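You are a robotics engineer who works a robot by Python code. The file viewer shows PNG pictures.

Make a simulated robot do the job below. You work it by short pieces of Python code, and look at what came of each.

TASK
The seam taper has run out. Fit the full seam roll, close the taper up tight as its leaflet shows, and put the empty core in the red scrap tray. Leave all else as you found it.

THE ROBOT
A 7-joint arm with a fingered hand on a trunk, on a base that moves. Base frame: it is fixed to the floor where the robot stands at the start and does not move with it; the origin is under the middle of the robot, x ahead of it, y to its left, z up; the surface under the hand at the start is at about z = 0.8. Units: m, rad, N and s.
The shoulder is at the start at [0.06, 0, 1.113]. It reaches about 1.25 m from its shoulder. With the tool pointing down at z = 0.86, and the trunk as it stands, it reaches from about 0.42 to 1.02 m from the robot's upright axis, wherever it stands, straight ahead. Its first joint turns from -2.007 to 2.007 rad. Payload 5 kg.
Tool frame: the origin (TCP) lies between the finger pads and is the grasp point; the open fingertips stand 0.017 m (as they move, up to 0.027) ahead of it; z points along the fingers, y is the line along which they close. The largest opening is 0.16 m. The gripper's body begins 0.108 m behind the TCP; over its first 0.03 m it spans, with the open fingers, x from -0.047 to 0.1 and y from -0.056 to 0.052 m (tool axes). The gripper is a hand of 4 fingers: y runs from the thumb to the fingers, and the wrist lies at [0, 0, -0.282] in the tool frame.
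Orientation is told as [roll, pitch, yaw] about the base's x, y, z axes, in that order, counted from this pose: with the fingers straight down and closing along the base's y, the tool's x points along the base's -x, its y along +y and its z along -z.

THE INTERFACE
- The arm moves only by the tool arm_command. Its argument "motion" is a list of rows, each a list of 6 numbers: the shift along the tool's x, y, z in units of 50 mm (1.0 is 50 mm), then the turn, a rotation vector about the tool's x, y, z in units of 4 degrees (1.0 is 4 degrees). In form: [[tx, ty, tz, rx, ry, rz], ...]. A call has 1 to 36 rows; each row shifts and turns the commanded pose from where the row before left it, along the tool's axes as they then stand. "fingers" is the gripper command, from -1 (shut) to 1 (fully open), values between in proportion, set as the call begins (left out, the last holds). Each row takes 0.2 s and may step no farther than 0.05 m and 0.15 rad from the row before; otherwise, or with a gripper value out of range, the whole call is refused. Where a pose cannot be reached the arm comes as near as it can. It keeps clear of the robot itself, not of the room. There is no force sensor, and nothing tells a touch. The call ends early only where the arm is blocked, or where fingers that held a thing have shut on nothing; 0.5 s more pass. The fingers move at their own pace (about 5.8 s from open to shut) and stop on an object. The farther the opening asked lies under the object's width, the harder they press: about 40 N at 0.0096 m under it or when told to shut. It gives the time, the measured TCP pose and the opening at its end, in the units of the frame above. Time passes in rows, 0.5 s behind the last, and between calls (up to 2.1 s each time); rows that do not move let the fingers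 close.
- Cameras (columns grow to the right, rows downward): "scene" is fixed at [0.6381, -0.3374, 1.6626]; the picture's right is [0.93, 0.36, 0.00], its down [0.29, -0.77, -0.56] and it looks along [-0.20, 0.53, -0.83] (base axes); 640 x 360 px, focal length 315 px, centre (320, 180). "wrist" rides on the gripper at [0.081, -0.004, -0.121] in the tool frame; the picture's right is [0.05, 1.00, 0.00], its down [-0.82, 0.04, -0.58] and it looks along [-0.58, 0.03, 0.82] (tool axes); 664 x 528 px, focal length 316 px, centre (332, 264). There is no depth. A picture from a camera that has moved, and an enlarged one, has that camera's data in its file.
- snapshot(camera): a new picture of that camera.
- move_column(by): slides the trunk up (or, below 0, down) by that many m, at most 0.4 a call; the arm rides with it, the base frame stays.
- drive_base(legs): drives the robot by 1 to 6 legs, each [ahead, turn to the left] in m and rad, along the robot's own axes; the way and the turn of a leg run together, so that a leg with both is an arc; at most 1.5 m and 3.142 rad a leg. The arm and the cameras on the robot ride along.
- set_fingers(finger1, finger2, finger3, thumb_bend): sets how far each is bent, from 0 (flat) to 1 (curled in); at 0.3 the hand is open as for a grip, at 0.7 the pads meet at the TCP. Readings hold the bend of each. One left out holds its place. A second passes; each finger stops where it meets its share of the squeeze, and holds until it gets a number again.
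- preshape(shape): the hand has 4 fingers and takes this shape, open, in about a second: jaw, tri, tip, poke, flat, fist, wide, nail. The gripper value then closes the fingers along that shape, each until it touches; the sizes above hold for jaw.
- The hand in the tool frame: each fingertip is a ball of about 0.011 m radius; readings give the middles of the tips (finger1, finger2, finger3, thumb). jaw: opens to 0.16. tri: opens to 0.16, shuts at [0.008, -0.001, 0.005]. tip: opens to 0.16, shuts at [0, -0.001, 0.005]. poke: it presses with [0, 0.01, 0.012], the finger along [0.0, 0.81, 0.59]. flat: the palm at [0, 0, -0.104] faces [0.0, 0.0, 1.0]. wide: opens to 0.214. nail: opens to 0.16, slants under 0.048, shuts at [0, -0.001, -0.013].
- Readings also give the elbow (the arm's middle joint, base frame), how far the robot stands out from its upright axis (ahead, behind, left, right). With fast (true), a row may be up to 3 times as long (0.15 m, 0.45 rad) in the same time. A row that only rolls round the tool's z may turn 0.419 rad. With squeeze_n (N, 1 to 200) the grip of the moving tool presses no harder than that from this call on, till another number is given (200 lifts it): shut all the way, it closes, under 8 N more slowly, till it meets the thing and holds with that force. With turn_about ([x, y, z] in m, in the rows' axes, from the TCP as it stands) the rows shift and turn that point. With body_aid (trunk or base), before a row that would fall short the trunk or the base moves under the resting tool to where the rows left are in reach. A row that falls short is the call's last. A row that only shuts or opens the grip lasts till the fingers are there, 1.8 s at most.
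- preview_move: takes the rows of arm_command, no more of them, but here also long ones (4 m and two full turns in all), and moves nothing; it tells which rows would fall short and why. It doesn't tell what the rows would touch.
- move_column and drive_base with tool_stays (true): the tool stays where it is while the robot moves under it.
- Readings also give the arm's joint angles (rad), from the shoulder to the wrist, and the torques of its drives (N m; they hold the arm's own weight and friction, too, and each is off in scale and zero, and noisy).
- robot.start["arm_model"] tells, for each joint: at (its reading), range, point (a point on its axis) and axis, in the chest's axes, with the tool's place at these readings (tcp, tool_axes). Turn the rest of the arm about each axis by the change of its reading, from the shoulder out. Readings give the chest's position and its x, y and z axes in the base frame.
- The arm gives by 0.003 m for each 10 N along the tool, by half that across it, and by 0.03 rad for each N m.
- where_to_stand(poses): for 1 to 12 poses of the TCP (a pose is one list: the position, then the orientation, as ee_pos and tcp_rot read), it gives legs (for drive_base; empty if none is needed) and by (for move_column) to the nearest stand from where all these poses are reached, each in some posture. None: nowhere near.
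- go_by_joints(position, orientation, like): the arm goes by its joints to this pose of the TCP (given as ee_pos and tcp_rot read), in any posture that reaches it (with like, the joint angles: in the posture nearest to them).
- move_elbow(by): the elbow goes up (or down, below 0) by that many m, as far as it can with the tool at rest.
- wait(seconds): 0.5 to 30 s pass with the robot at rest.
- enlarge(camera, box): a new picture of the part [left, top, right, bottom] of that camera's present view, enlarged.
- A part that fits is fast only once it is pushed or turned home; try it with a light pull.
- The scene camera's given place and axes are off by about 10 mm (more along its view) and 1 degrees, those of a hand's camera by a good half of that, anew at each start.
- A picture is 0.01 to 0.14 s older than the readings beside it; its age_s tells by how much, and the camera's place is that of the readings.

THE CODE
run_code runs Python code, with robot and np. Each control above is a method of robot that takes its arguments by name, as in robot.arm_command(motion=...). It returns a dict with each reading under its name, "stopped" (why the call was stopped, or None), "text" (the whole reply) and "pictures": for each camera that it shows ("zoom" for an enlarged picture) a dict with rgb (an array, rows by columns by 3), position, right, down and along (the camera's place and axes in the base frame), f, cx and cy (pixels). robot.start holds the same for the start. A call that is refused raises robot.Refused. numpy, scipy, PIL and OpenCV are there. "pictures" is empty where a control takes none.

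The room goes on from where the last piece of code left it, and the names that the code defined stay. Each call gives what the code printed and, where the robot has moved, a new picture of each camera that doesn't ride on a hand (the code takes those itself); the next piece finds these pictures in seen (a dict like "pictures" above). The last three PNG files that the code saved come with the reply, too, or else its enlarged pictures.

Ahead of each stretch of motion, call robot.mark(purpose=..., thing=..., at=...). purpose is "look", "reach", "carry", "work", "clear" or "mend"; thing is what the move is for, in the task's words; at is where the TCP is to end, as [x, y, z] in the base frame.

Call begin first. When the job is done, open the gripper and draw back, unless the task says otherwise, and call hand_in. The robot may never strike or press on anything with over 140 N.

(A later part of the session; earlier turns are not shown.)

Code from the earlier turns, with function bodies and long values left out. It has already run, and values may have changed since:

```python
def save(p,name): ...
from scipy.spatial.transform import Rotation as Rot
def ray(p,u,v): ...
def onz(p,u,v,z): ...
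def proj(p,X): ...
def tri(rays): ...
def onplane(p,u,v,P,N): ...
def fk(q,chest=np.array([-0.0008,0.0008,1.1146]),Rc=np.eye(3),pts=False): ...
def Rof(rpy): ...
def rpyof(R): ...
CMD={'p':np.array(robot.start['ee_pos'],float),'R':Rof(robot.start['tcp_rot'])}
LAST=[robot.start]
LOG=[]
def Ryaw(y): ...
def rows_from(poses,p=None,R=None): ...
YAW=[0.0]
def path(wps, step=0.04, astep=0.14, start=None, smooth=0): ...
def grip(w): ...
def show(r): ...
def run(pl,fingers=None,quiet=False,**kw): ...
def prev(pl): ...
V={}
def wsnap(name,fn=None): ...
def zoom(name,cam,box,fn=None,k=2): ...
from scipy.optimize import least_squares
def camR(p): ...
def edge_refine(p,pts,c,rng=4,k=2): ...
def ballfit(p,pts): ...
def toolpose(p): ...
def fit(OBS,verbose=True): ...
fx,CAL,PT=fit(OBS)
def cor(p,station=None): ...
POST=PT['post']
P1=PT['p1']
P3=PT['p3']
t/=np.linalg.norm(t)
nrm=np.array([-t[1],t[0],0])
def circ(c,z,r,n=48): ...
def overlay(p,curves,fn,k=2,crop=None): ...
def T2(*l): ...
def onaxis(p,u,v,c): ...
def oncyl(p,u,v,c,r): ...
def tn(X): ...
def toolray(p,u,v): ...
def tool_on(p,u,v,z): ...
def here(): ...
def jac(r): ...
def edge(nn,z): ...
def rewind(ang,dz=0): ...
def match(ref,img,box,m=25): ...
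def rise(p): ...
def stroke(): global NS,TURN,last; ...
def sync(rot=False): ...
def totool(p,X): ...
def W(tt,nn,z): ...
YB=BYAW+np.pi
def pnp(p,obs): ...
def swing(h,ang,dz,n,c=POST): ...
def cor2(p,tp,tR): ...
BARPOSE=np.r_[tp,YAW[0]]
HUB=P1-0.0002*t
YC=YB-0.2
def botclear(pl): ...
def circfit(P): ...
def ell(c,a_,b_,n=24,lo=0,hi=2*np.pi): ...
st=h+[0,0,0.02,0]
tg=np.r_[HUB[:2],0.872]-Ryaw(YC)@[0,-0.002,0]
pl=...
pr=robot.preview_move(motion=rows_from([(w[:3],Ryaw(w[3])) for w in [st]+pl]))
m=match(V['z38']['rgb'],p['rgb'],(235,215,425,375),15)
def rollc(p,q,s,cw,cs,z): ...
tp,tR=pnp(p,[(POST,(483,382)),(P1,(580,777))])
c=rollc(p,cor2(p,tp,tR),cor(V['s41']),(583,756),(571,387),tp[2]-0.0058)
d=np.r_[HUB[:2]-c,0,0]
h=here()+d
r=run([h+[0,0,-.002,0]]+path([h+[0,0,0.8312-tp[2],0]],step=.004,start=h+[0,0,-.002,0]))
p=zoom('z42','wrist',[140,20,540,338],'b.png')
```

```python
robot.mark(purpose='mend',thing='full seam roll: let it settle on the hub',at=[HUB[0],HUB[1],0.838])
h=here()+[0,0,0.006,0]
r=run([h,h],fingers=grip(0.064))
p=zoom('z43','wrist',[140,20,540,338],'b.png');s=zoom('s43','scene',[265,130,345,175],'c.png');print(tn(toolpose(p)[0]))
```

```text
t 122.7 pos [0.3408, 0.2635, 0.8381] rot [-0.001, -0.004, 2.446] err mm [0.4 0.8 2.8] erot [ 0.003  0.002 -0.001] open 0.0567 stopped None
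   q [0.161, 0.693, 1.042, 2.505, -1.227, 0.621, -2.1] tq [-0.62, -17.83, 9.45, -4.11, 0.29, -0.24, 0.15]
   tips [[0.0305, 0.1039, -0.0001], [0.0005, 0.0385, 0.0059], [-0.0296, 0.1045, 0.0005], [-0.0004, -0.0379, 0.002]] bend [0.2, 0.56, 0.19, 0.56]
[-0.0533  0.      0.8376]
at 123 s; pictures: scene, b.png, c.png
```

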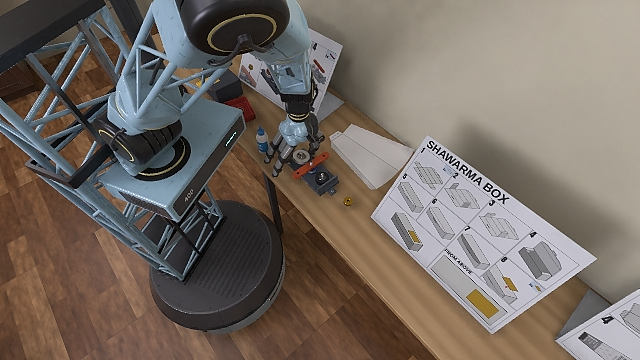

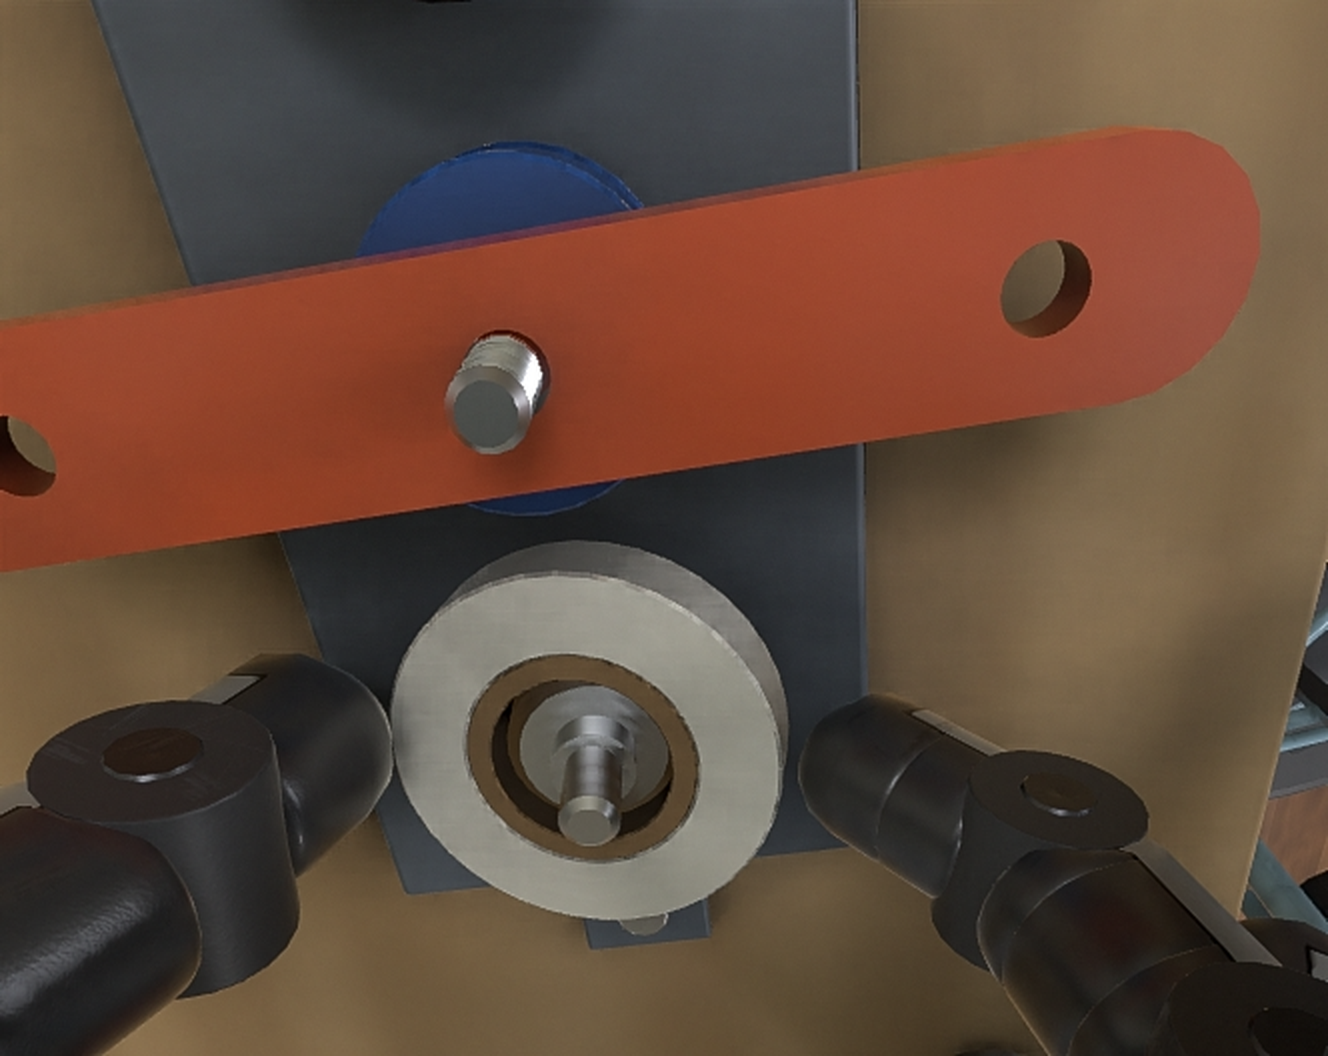

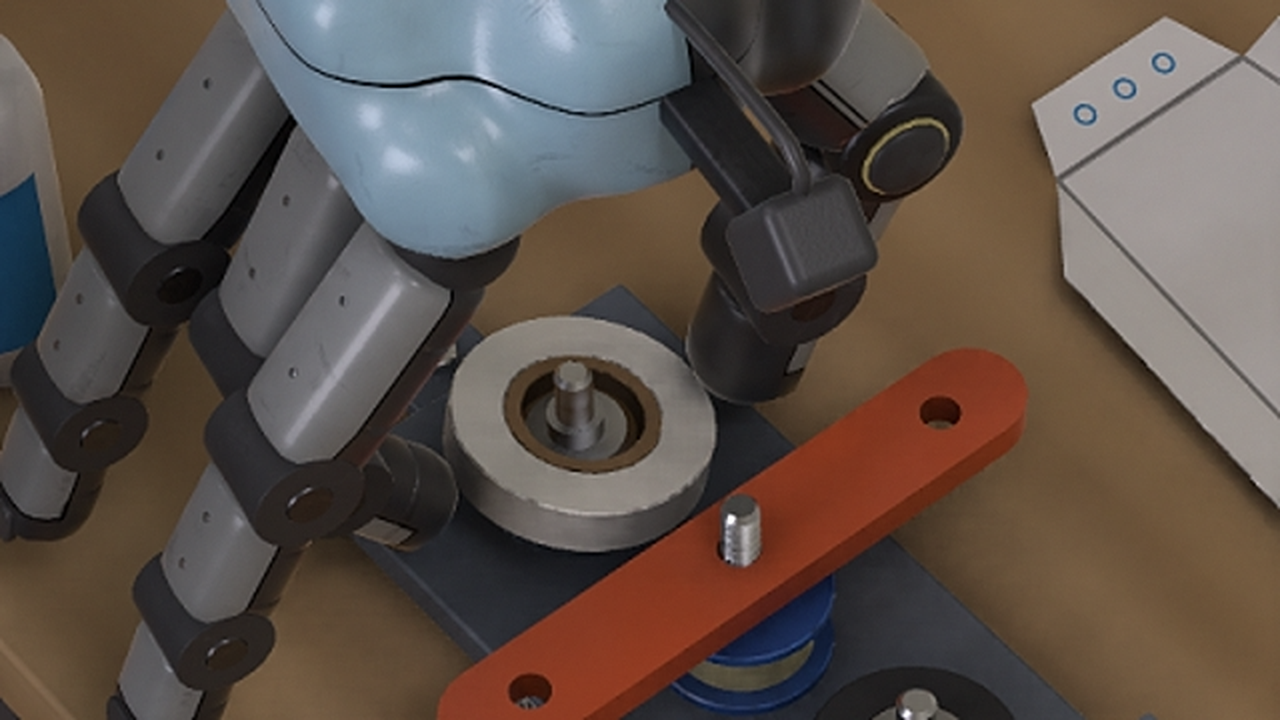

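```python
p=V['z43'];tp,tR=pnp(p,[(POST,(485,413)),(P1,(587,826))]);print(tn(tp))
def fitring(items,x0):
    def res(x):
        N=Rot.from_rotvec([x[3],x[4],0]).apply([0,0,1]);o=[]
        for q,E,rad in items: o+=[np.linalg.norm(onplane(q,u,v,x[:3],N)-x[:3])-rad for u,v in E]
        return np.array(o)*1000
    so=least_squares(res,x0,x_scale=[1e-3]*3+[.05]*2,loss='soft_l1',f_scale=.3);x=so.x;N=Rot.from_rotvec([x[3],x[4],0]).apply([0,0,1])
    print('centre',tn(x[:3]),'normal t,n',N@t,N@nrm,'rms',np.std(so.fun));return x[:3],N
q=cor2(p,tp,tR);s=cor(V['s43'])
Ew=np.array([(393,715),(420,630),(480,584),(550,572),(650,593),(730,650),(779,770),(750,860),(690,905),(620,918),(520,897),(430,820)])/2
Es=np.array([(451,400),(480,342),(560,316),(650,340),(716,430),(690,487),(605,513),(520,494),(465,445)])/2
C,N=fitring([(q,Ew,.0273),(s,Es,.0277)],np.r_[HUB[:2],.832,0,0]);print('normal in tool',tR.T@N)
```

```text
pnp [ 0.4637 -0.3441 -0.6318] [-0.0002 -0.0001  0.0006] [-0.5  0.5  0.7 -1.6]
[-0.0527 -0.0001  0.8369]
centre [-0.0524  0.0017  0.8327] normal t,n 0.04956447052005626 0.2163449444348412 rms 0.21561823684918704
normal in tool [ 0.0021 -0.2235 -0.9747]
at 123 s; pictures: none, as the robot has not moved
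```

```python
robot.mark(purpose='work',thing='full seam roll: press it home',at=[HUB[0],HUB[1],0.8435])
CMD['p']=tp
tg=np.r_[HUB[:2],0.860]-Ryaw(YC)@[0,-0.0005,0]
r=run(path([np.r_[tg,YC]],step=.012),quiet=True)
r=run([here()],fingers=grip(0.024),squeeze_n=20)
assert r['opening']<0.029
r=run(path([here()+[0,0,-0.011,0]],step=.003))
p=zoom('z44','wrist',[140,20,540,338],'b.png');s=zoom('s44','scene',[265,130,345,175],'c.png');print(tn(toolpose(p)[0]))
```

```text
t 125.6 pos [0.3391, 0.2635, 0.8591] rot [0.0, -0.004, 2.446] err mm [-1.1  0.1 -0.9] erot [ 0.003  0.003 -0.001] open 0.0226 stopped None
   q [0.218, 0.658, 1.119, 2.505, -1.131, 0.649, -2.175] tq [-0.9, -17.17, 9.78, -4.69, 0.12, -0.3, 0.12]
   tips [[0.0298, 0.1175, -0.009], [0.0001, 0.0216, 0.0057], [-0.0298, 0.1232, -0.0138], [0.0006, -0.0251, 0.0045]] bend [0.06, 0.64, 0.02, 0.65]
t 126.8 pos [0.3398, 0.2629, 0.8499] rot [0.0, -0.004, 2.446] err mm [-0.4 -0.5  0.9] erot [ 0.003  0.003 -0.001] open 0.0234 stopped None
   q [0.188, 0.674, 1.079, 2.505, -1.173, 0.635, -2.143] tq [-0.98, -17.31, 9.6, -4.39, 0.08, -0.52, 0.14]
   tips [[0.0297, 0.1253, -0.0153], [0.0001, 0.0216, 0.0057], [-0.0298, 0.1232, -0.0138], [0.0001, -0.0256, 0.0038]] bend [0.01, 0.64, 0.02, 0.64]
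[-0.0538 -0.0009  0.8501]
at 127 s; pictures: scene, b.png, c.png
```

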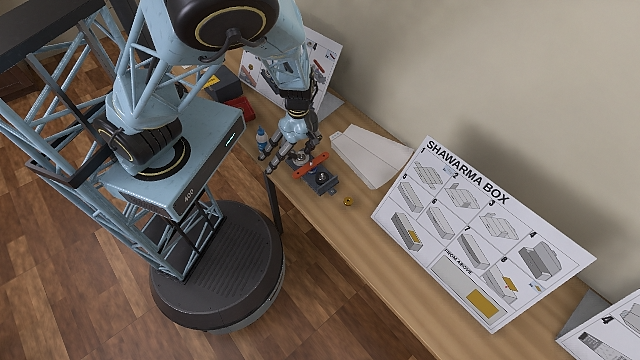

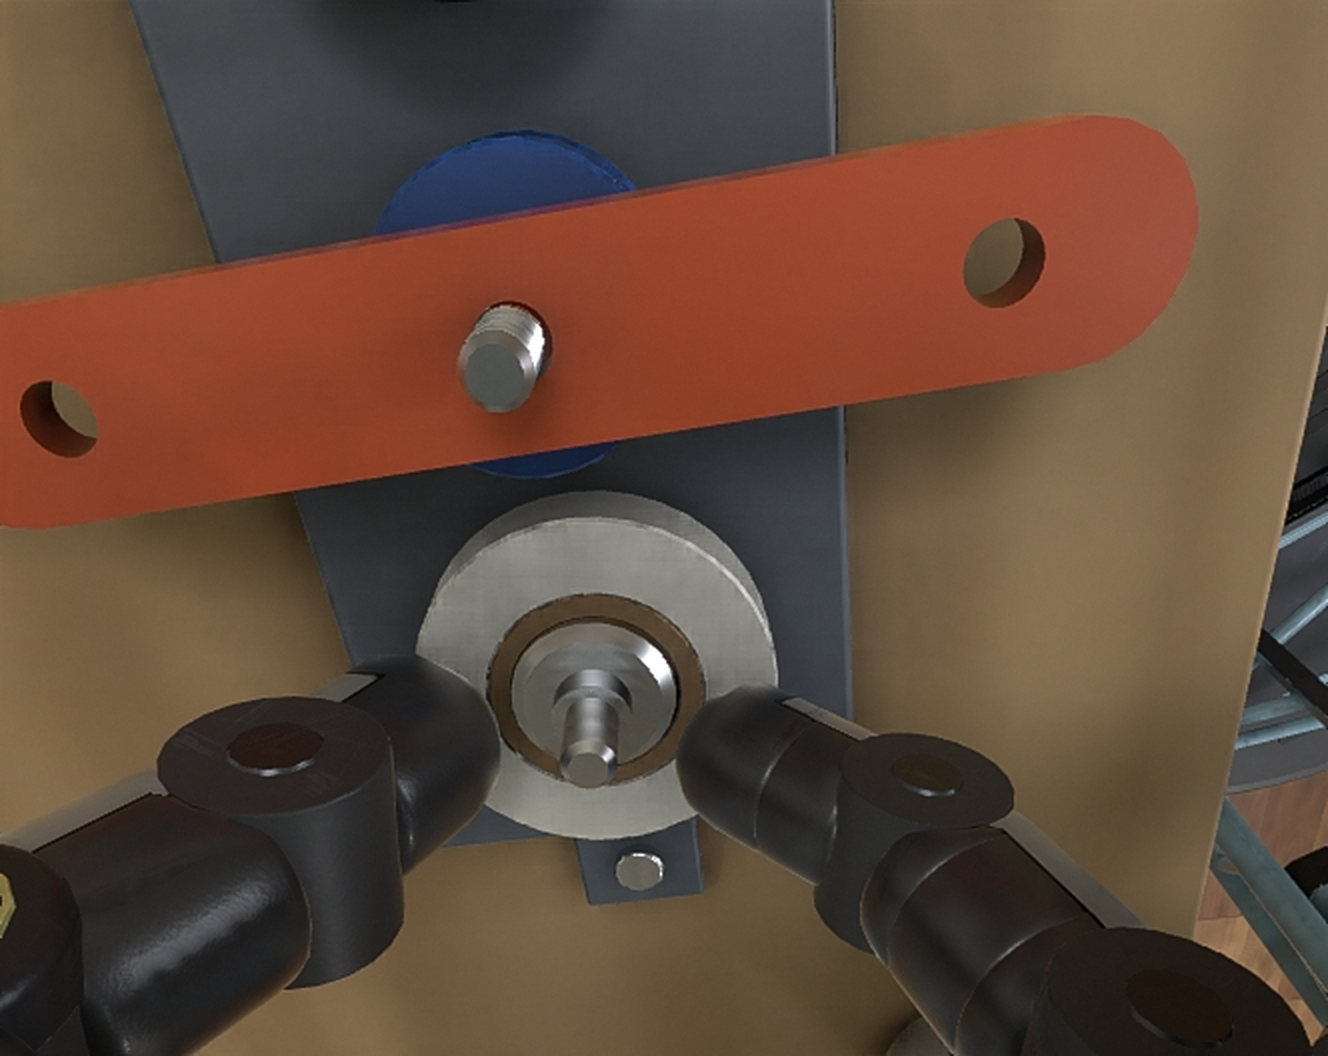

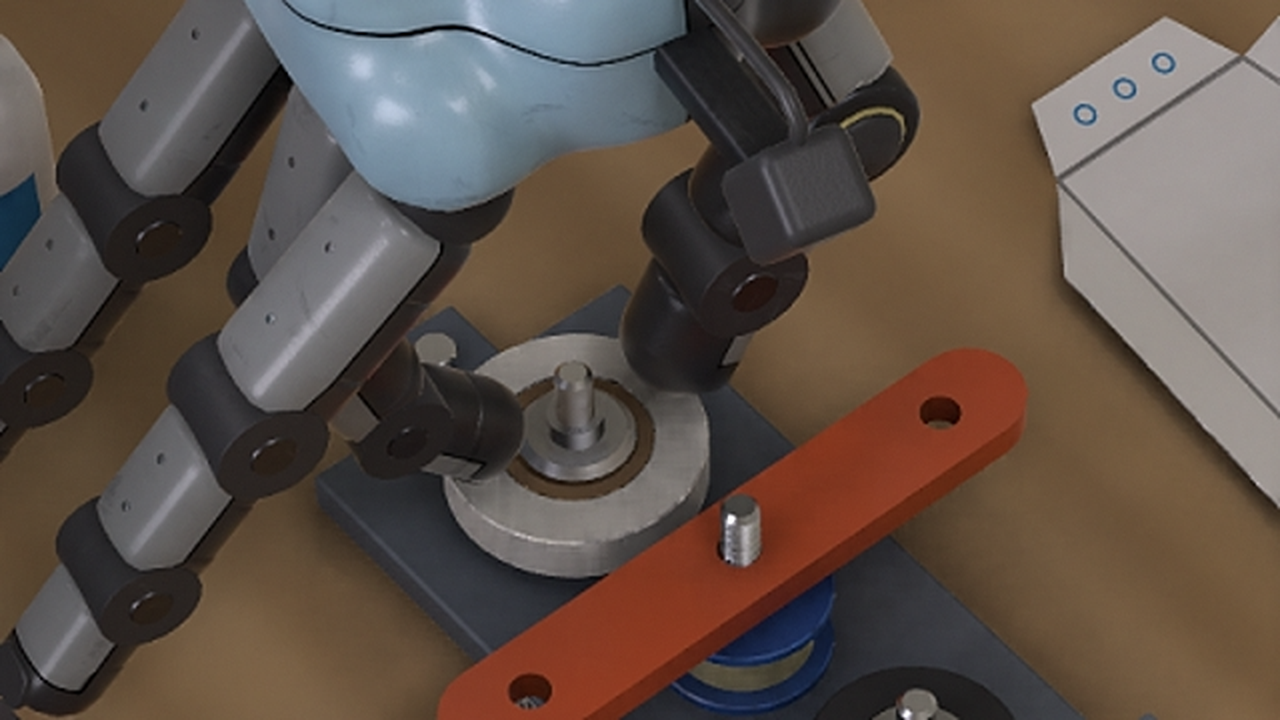

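```python
p=V['z44'];tp,tR=pnp(p,[(POST,(494,373)),(P1,(588,769)),(PT['b1'],(639,872))]);print(tn(tp))
q=cor2(p,tp,tR);s=cor(V['s44'])
cv=[circ(HUB,.8265,.0273),circ(HUB,.8145,.0273),circ(HUB,.8265,.0163)]
overlay(s,cv,'a.png',4,[750,600,1550,1250]);overlay(q,cv,'b.png',4,[750,900,1650,1750])
for u,v in[(1004,262),(58,419)]:print(tn(onz(q,u/2,v/2,.842)))
for u,v in[(530,690),(940,412)]:print(tn(onz(s,u/2,v/2,.842)))
print(tn(BARPOSE[:3]),BARPOSE)
```

```text
pnp [ 0.5706  0.0614 -0.4772] [0.0004 0.0005 0.    ] [-0.   0.7 -0.4 -2.9 -0.1  1.7]
[-0.0533 -0.0005  0.8496]
[ 0.0005 -0.0537  0.842 ]
[-0.0005  0.0531  0.842 ]
[ 0.0005 -0.0538  0.842 ]
[-0.0005  0.0532  0.842 ]
[-0.001   0.0163  0.8449] [0.3942 0.2532 0.8449 1.0757]
at 127 s; pictures: a.png, b.png
```

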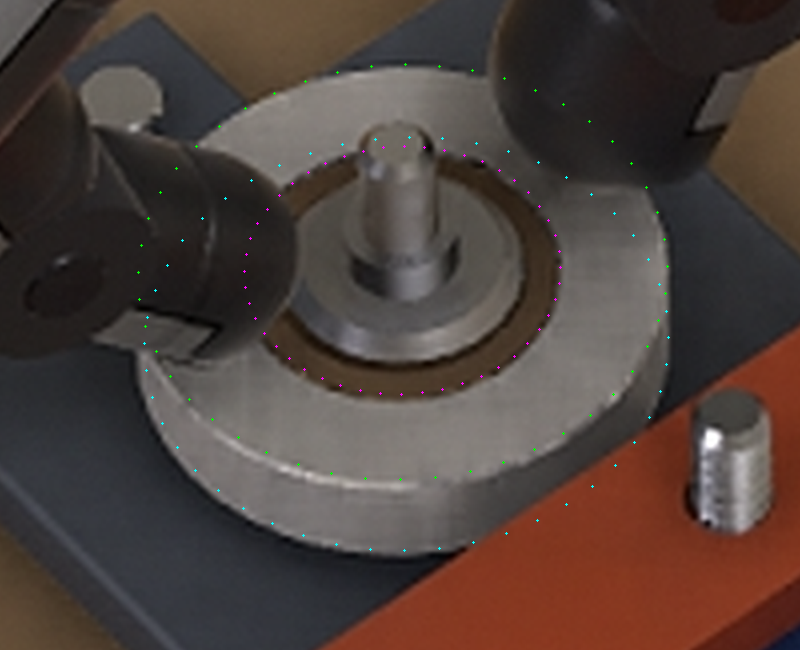

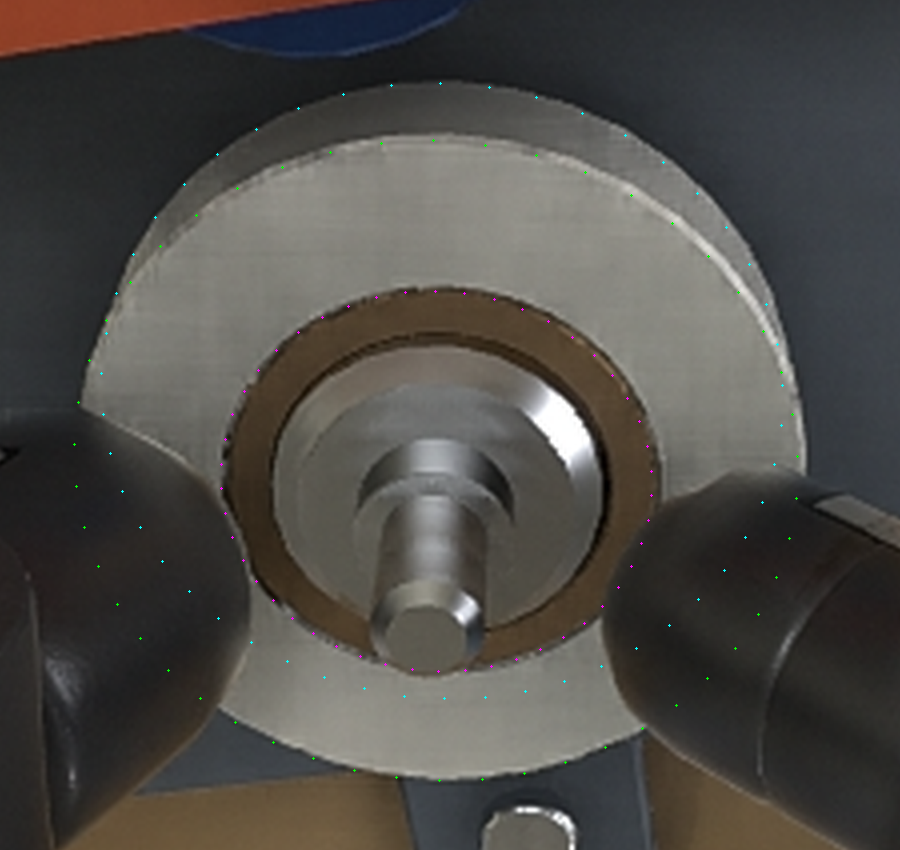

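```python
CMD['p']=tp;YX=YB-np.pi/2+0.009
gb=W(-0.0006,0.016,0.8442)
robot.mark(purpose='reach',thing='orange bar of the seam taper',at=gb.tolist())
pl=path([np.r_[tp[:2],.879,YC]],step=.016)
pl+=path([np.r_[W(-0.010,0.012,.888),YX+0.95],np.r_[gb[:2],.880,YX]],start=pl[-1],smooth=1,step=.02)
pl+=path([np.r_[gb[:2],.849,YX]],step=.012,start=pl[-1])
print(botclear(pl))
r=run(pl,fingers=grip(0.036))
p=zoom('z45','wrist',[100,10,540,360],'a.png');print(tn(toolpose(p)[0]))
```

```text
0.022944233784973497
t 130.3 pos [0.3933, 0.2526, 0.8485] rot [0.004, -0.001, 1.084] err mm [-1.1 -0.1 -0.5] erot [ 0.003  0.003 -0.001] open 0.0349 stopped None
   q [0.042, 0.536, 0.78, 2.426, -0.885, 0.476, -1.166] tq [-0.76, -18.38, 6.62, -5.55, 0.14, -0.63, 0.11]
   tips [[0.0297, 0.1253, -0.0153], [-0.0003, 0.028, 0.007], [-0.0298, 0.1232, -0.0138], [0.0006, -0.0314, 0.0043]] bend [0.01, 0.61, 0.02, 0.61]
[-0.0018  0.015   0.8488]
at 130 s; pictures: scene, a.png
```

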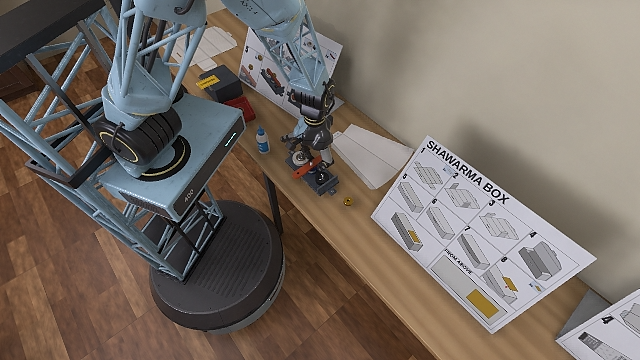

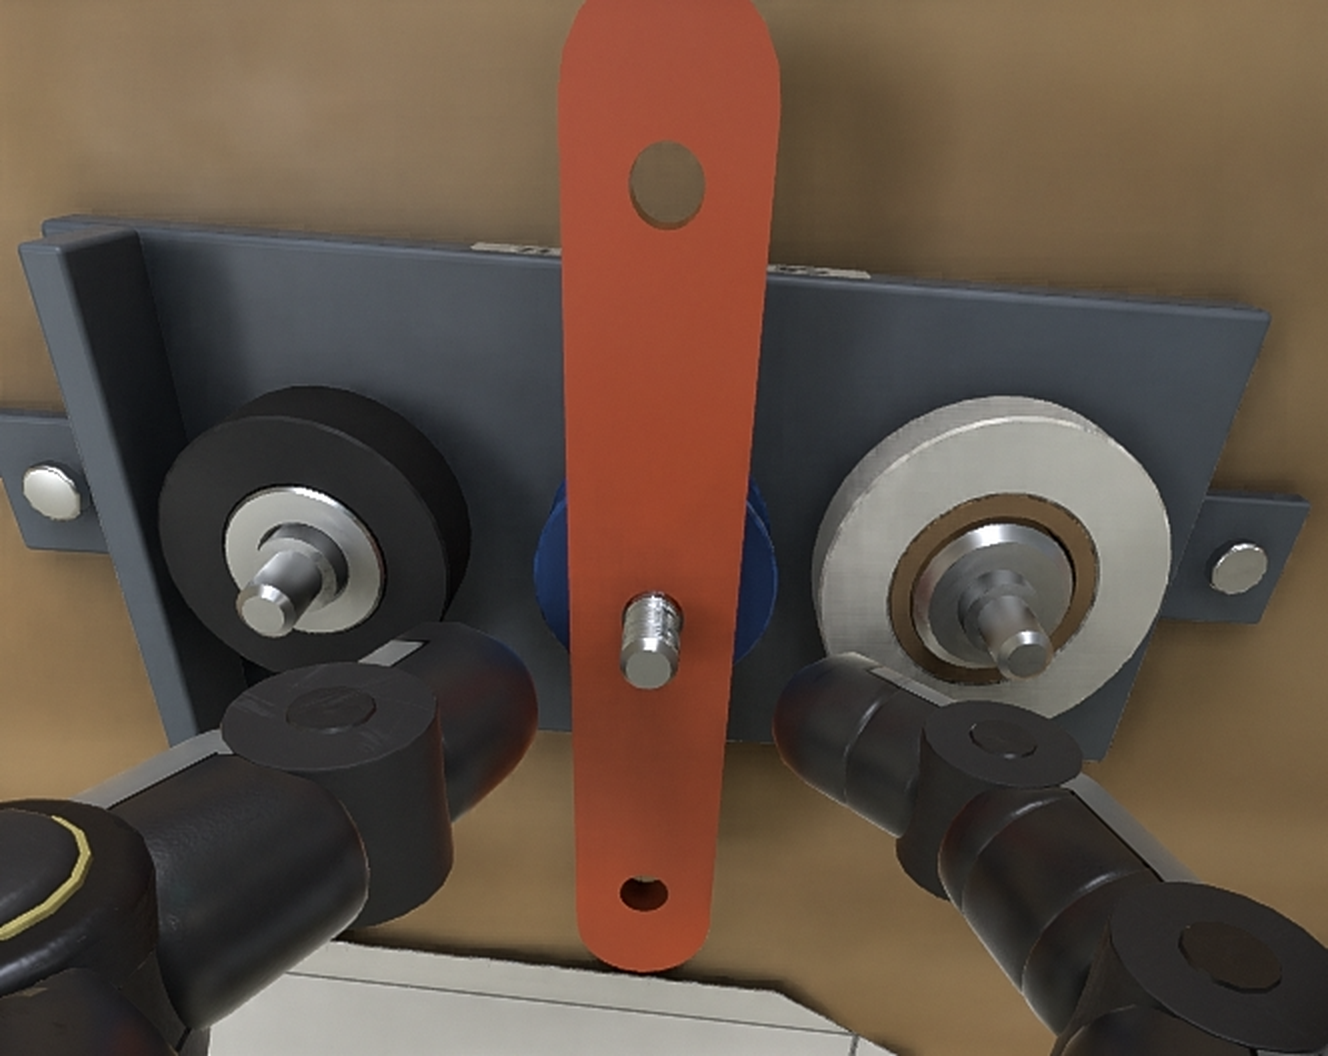

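```python
tp,tR=pnp(p,[(P3,(263,614)),(POST,(647,668)),(P1,(1025,658)),(PT['b1'],(1240,569)),(PT['b2'],(51,493))]);print(tn(tp))
CMD['p']=tp
r=run([np.r_[gb-[0,0,.0004],YX]],fingers=grip(0.03),quiet=True)
r=run([here()],fingers=-1,squeeze_n=12)
p=zoom('z46','wrist',[100,10,540,360]);print(tn(toolpose(p)[0]))
assert 0.018<r['opening']<0.026
robot.mark(purpose='work',thing='orange bar: swing back and seat on its pins',at=W(-0.016,0,0.844).tolist())
BZ0=here()[2]
r=run(path([here()+[0,0,0.018,0]],step=.004))
p=zoom('z47','wrist',[100,10,540,360],'a.png');s=zoom('s47','scene',[275,143,345,183],'b.png');print(tn(toolpose(p)[0]))
```

```text
pnp [0.2259 0.5055 0.3385] [ 0.0013  0.0005 -0.    ] [-0.4 -1.5  0.3  0.4 -0.8 -0.5  1.   1.3  0.2  1.6]
[-0.0019  0.0155  0.8492]
t 132.2 pos [0.3946, 0.254, 0.8422] rot [0.004, -0.001, 1.084] err mm [ 0.2  1.3 -1.6] erot [ 0.003  0.003 -0.001] open 0.0226 stopped None
   q [0.03, 0.545, 0.761, 2.423, -0.902, 0.468, -1.154] tq [-0.12, -19.09, 7.0, -4.99, 0.16, -0.34, 0.1]
   tips [[0.0308, 0.1083, -0.0024], [-0.0002, 0.0192, 0.0056], [-0.0302, 0.1089, -0.0021], [-0.0001, -0.0226, 0.0028]] bend [0.16, 0.66, 0.15, 0.64]
[-0.0006  0.0165  0.8433]
t 133.5 pos [0.3949, 0.2521, 0.8617] rot [0.003, -0.003, 1.084] err mm [ 0.5 -0.6 -0.1] erot [ 0.004  0.001 -0.001] open 0.0226 stopped None
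   q [0.08, 0.513, 0.822, 2.423, -0.838, 0.499, -1.21] tq [-0.65, -17.45, 7.06, -5.43, 0.24, 0.01, 0.1]
   tips [[0.0296, 0.095, 0.0058], [-0.0002, 0.0192, 0.0056], [-0.0297, 0.0953, 0.0044], [-0.0001, -0.0226, 0.0028]] bend [0.27, 0.66, 0.27, 0.64]
[-0.0008  0.0146  0.8622]
at 134 s; pictures: scene, a.png, b.png
```

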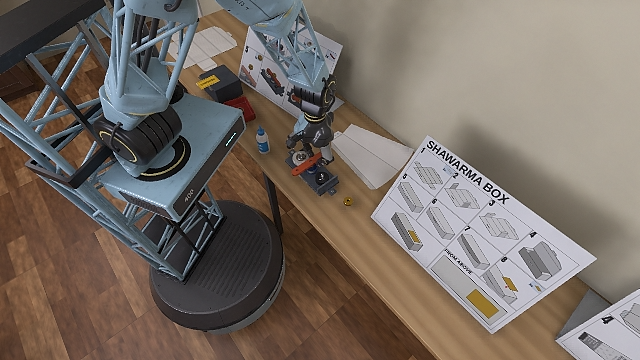

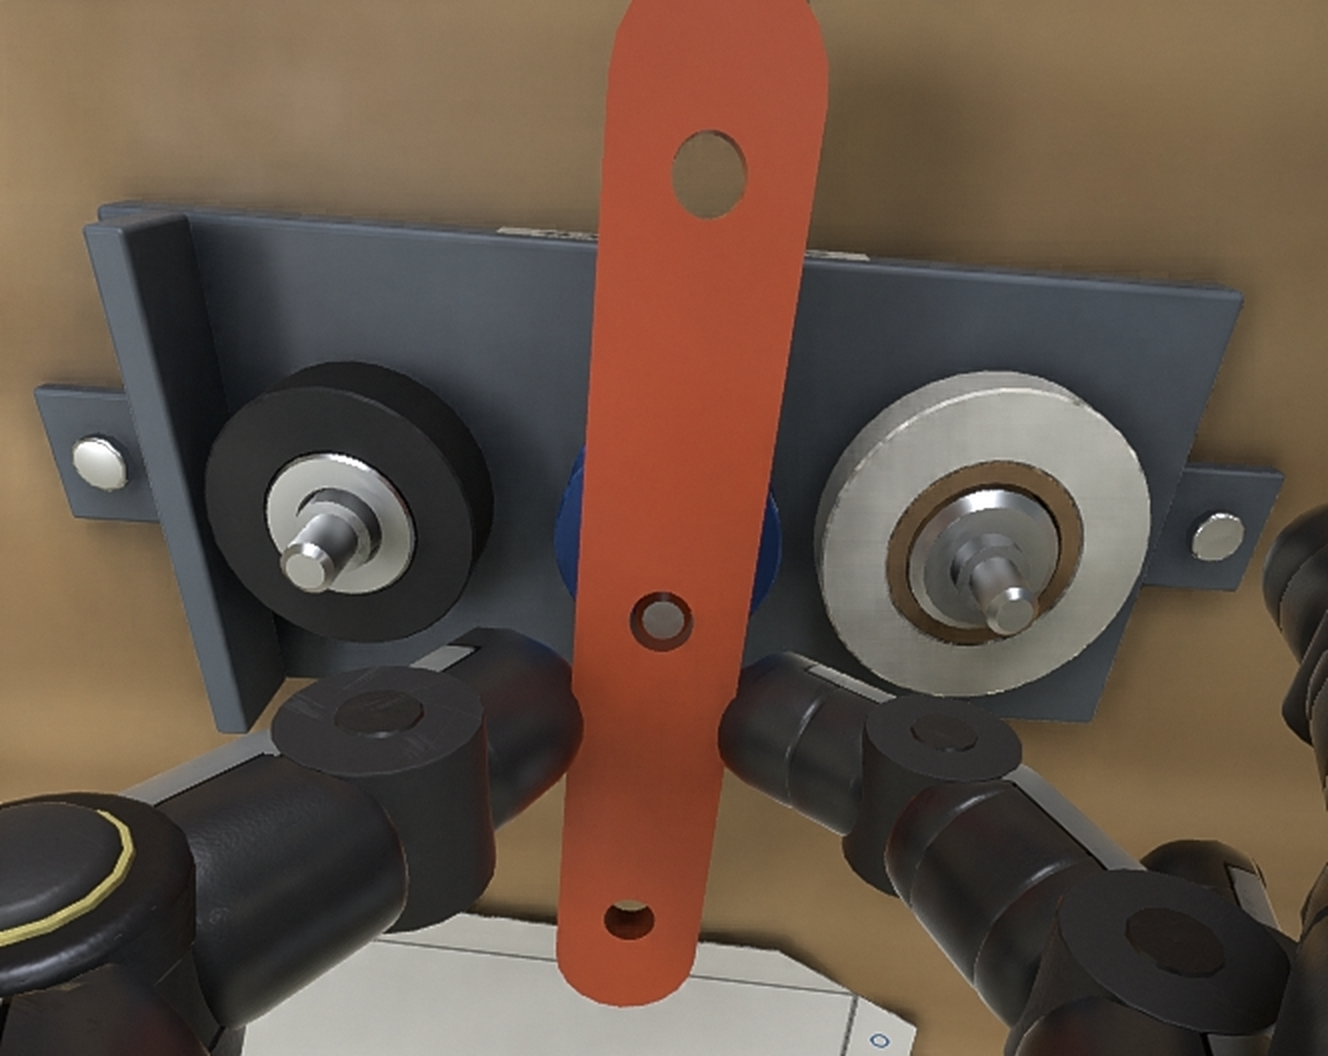

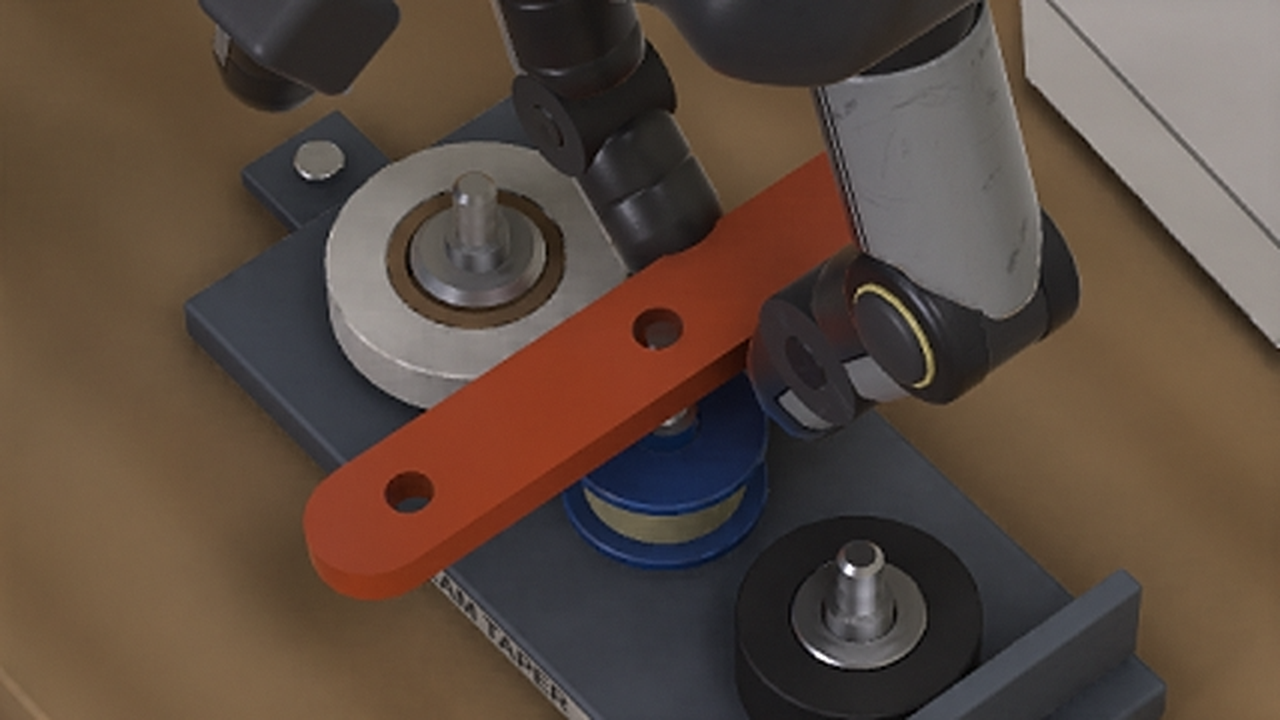

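```python
p=V['z47'];tp,tR=pnp(p,[(P3,(304,571)),(POST,(659,620)),(P1,(1011,614)),(PT['b1'],(1218,537)),(PT['b2'],(99,464))]);print(tn(tp),tn(CMD['p']))
q=cor2(p,tp,tR);s=cor(V['s47'])
Hm,e=T2((q,661,621),(s,658,329));H3,e3=T2((q,709,174),(s,409,492));print(tn(Hm),e,tn(H3),e3,np.linalg.norm(H3-Hm))
H1=2*Hm-H3;print(proj(q,H1)*2,(629,920))
print('in tool',tR.T@(Hm-tp),tR.T@(H3-tp));print('angle',np.arctan2((H3-Hm)@nrm,(H3-Hm)@t))
```

```text
pnp [0.8324 1.2283 0.1768] [ 0.0014 -0.0013  0.0001] [-0.3 -1.   1.2  0.1 -1.2 -0.7 -0.1  1.9 -0.1  2.2]
[-0.0006  0.0161  0.8623] [-0.0006  0.016   0.8618]
[-0.0001 -0.0008  0.8578] [np.float64(2.033108740384138e-05), np.float64(2.033108740409319e-05)] [-0.0031 -0.0542  0.8534] [np.float64(0.0001038412503170027), np.float64(0.00010384125031709175)] 0.053722041817911605
[629.5003 917.2075] (629, 920)
in tool [ 0.0169 -0.0004  0.0044] [0.0704 0.003  0.0085]
angle -1.6262145443886824
at 134 s; pictures: none, as the robot has not moved
```

```python
def runp(poses,fingers=None,quiet=False,**kw):
    if fingers is not None: kw['fingers']=fingers
    r=robot.arm_command(motion=rows_from(poses),**kw)
    y=YAW[0]
    for P,Q in poses: y+=(rpyof(Q)[2]-y+np.pi)%(2*np.pi)-np.pi
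    CMD['p'],CMD['R']=np.array(poses[-1][0]),poses[-1][1];YAW[0]=y
    LAST[0]=r;LOG.append((dict(CMD),r))
    if not quiet: show(r)
    if r['stopped'] or 'out of reach' in r['text']: print(r['text'])
    return r
def about(P,Q,c,rv,shift=np.zeros(3)):
    M=Rot.from_rotvec(rv).as_matrix();return c+M@(P-c)+shift,M@Q
c=CMD['p']+(Hm-tp)-[0,0,.004]
ax=CMD['R'][:,1];print('x goes',Rot.from_rotvec(ax*.07).apply(CMD['R'][:,0]))
poses=[];N=10
for i in range(1,N+1):
    f=min(1,i/5)
    P,Q=about(CMD['p'],CMD['R'],c,ax*0.075*f)
    P,Q=about(P,Q,c,np.array([0,0,1.2*i/N]),f*(0.0007*nrm+[0,0,.0005]));poses.append((P,Q))
assert Rot.from_rotvec(ax*.07).apply(CMD['R'][:,0])[2]>0
fin=about(*poses[-1],c,np.array([0,0,.43]))
pr=robot.preview_move(motion=rows_from(poses+[fin,(fin[0]-[0,0,.018],fin[1])]));print(pr['text']);assert 'every row is in reach' in pr['text']
r=runp(poses)
p=zoom('z48','wrist',[100,10,540,360],'a.png');s=zoom('s48','scene',[275,143,345,183],'b.png');print(tn(toolpose(p)[0]))
```

```text
x goes [-0.466  -0.882   0.0699]
every row is in reach
fingertips at the last pose, as now bent (base frame): [[0.36, 0.145, 0.839], [0.364, 0.227, 0.837], [0.306, 0.17, 0.836], [0.382, 0.265, 0.839]]
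t 135.9 pos [0.3763, 0.2508, 0.8607] rot [0.001, 0.072, 2.286] err mm [ 0.8 -0.4 -0.3] erot [0.002 0.003 0.001] open 0.0225 stopped None
   q [0.175, 0.621, 1.028, 2.457, -1.117, 0.67, -2.08] tq [0.14, -17.54, 7.77, -5.04, -0.03, 0.61, 0.14]
   tips [[0.0296, 0.095, 0.0058], [-0.0002, 0.0192, 0.0056], [-0.0297, 0.0953, 0.0044], [-0.0001, -0.0226, 0.0028]] bend [0.27, 0.66, 0.27, 0.64]
[-0.0159  0.0057  0.8601]
at 136 s; pictures: scene, a.png, b.png
```

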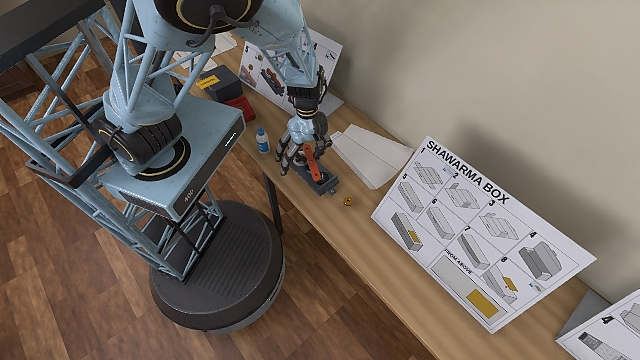

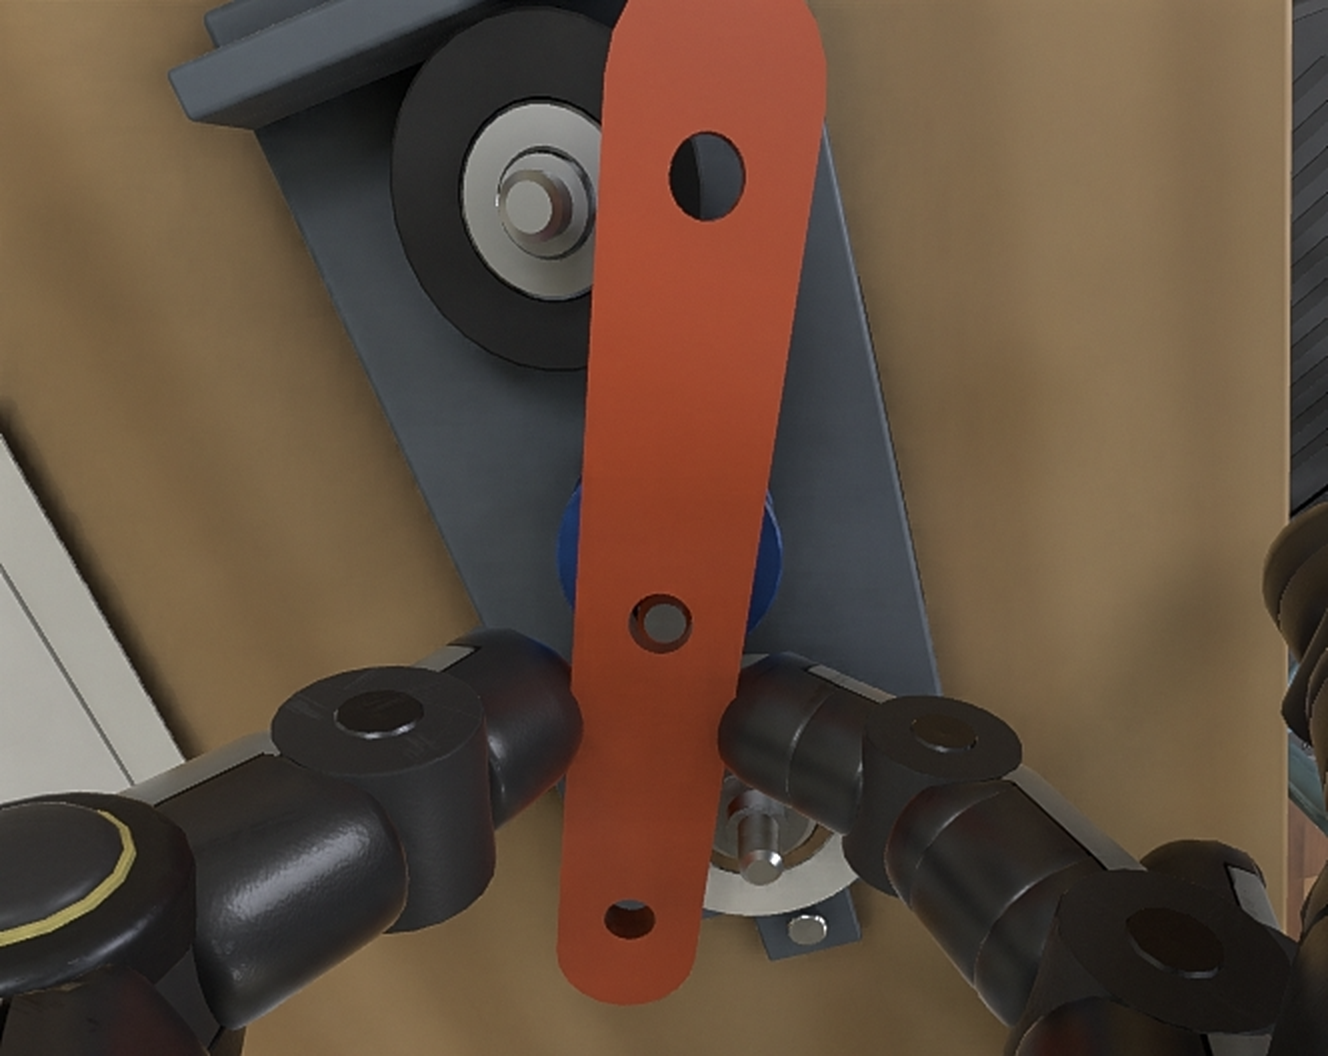

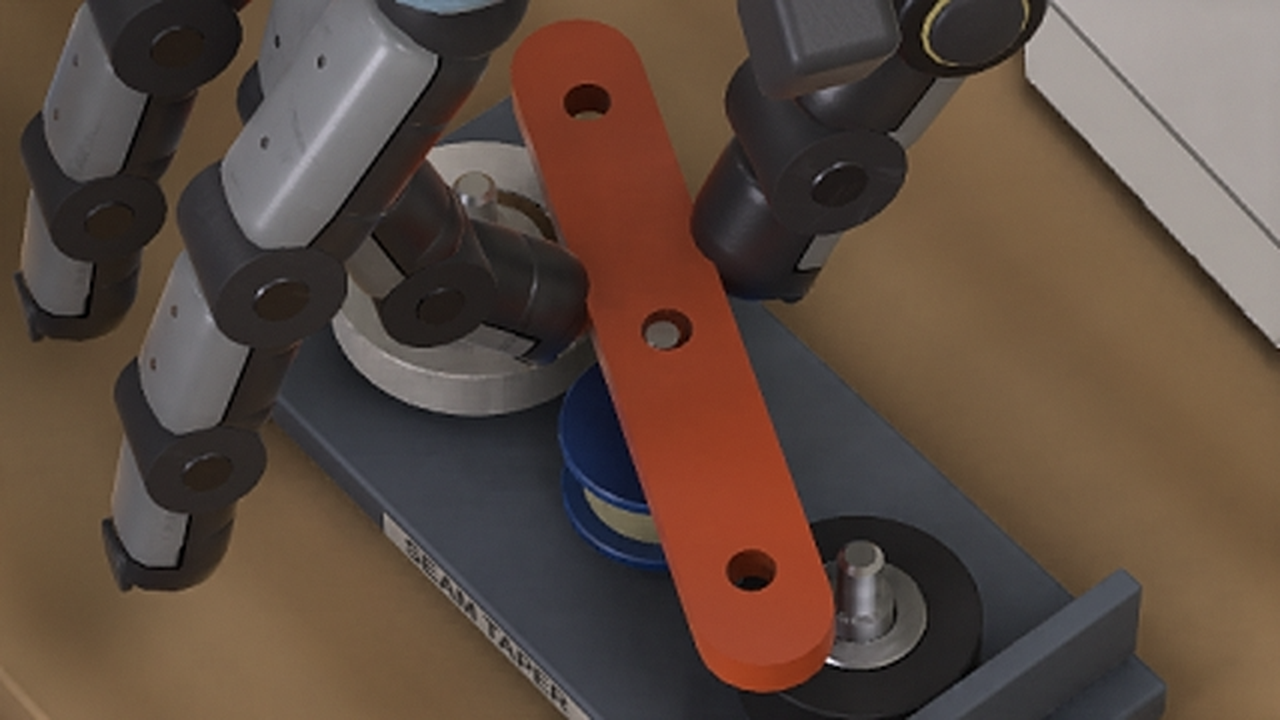

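```python
p=V['z48'];tp,tR=pnp(p,[(P3,(528,205)),(POST,(663,622)),(P1,(761,869)),(PT['b1'],(807,930))]);print(tn(tp),tn(CMD['p']))
q=cor2(p,tp,tR);s=cor(V['s48'])
Hm,e=T2((q,660,624),(s,666,330));H3,e3=T2((q,707,176),(s,751,570));H1,e1=T2((q,629,919),(s,587,102));print(tn(Hm),e[0],tn(H3),e3[0],tn(H1),e1[0])
an=np.arctan2((H3-H1)@nrm,(H3-H1)@t);print('angle',an)
assert min(H3[2],H1[2])-0.008>0.8475
c=CMD['p']+(Hm-tp);sh=(POST-(Hm+H1+H3)/3)*[1,1,0];print(sh)
poses=[about(CMD['p'],CMD['R'],c,np.array([0,0,-an*f]),sh*f) for f in(.25,.5,.75,.92,1)]
r=runp(poses)
p=zoom('z49','wrist',[100,10,540,360],'a.png');s=zoom('s49','scene',[275,143,345,183],'b.png');print(tn(toolpose(p)[0]))
```

```text
pnp [0.4803 0.0111 0.2177] [ 0.0006  0.0003 -0.0008] [-0.4 -0.6  1.   0.1 -0.9 -0.6 -0.4  1.4]
[-0.0155  0.0059  0.8603] [-0.0166  0.0057  0.861 ]
[0.0004 0.0005 0.8571] 8.18480100199375e-05 [ 0.0497 -0.0217  0.8577] 0.00010192628493759614 [-0.0478  0.0221  0.8584] 5.4124844607844376e-05
angle -0.4220956619042431
[-0.0008  0.0001 -0.    ]
t 137.2 pos [0.3712, 0.2451, 0.8608] rot [-0.001, 0.074, 2.7] err mm [ 0.6 -0.4 -0.2] erot [ 0.001  0.    -0.007] open 0.0225 stopped None
   q [0.241, 0.642, 1.093, 2.498, -1.21, 0.681, -2.417] tq [-0.79, -17.01, 9.03, -5.49, -0.01, 0.1, 0.09]
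   tips [[0.0296, 0.095, 0.0058], [-0.0002, 0.0192, 0.0056], [-0.0297, 0.0953, 0.0044], [-0.0001, -0.0226, 0.0028]] bend [0.27, 0.66, 0.27, 0.64]
[-0.0173 -0.0025  0.8609]
at 137 s; pictures: scene, a.png, b.png
```

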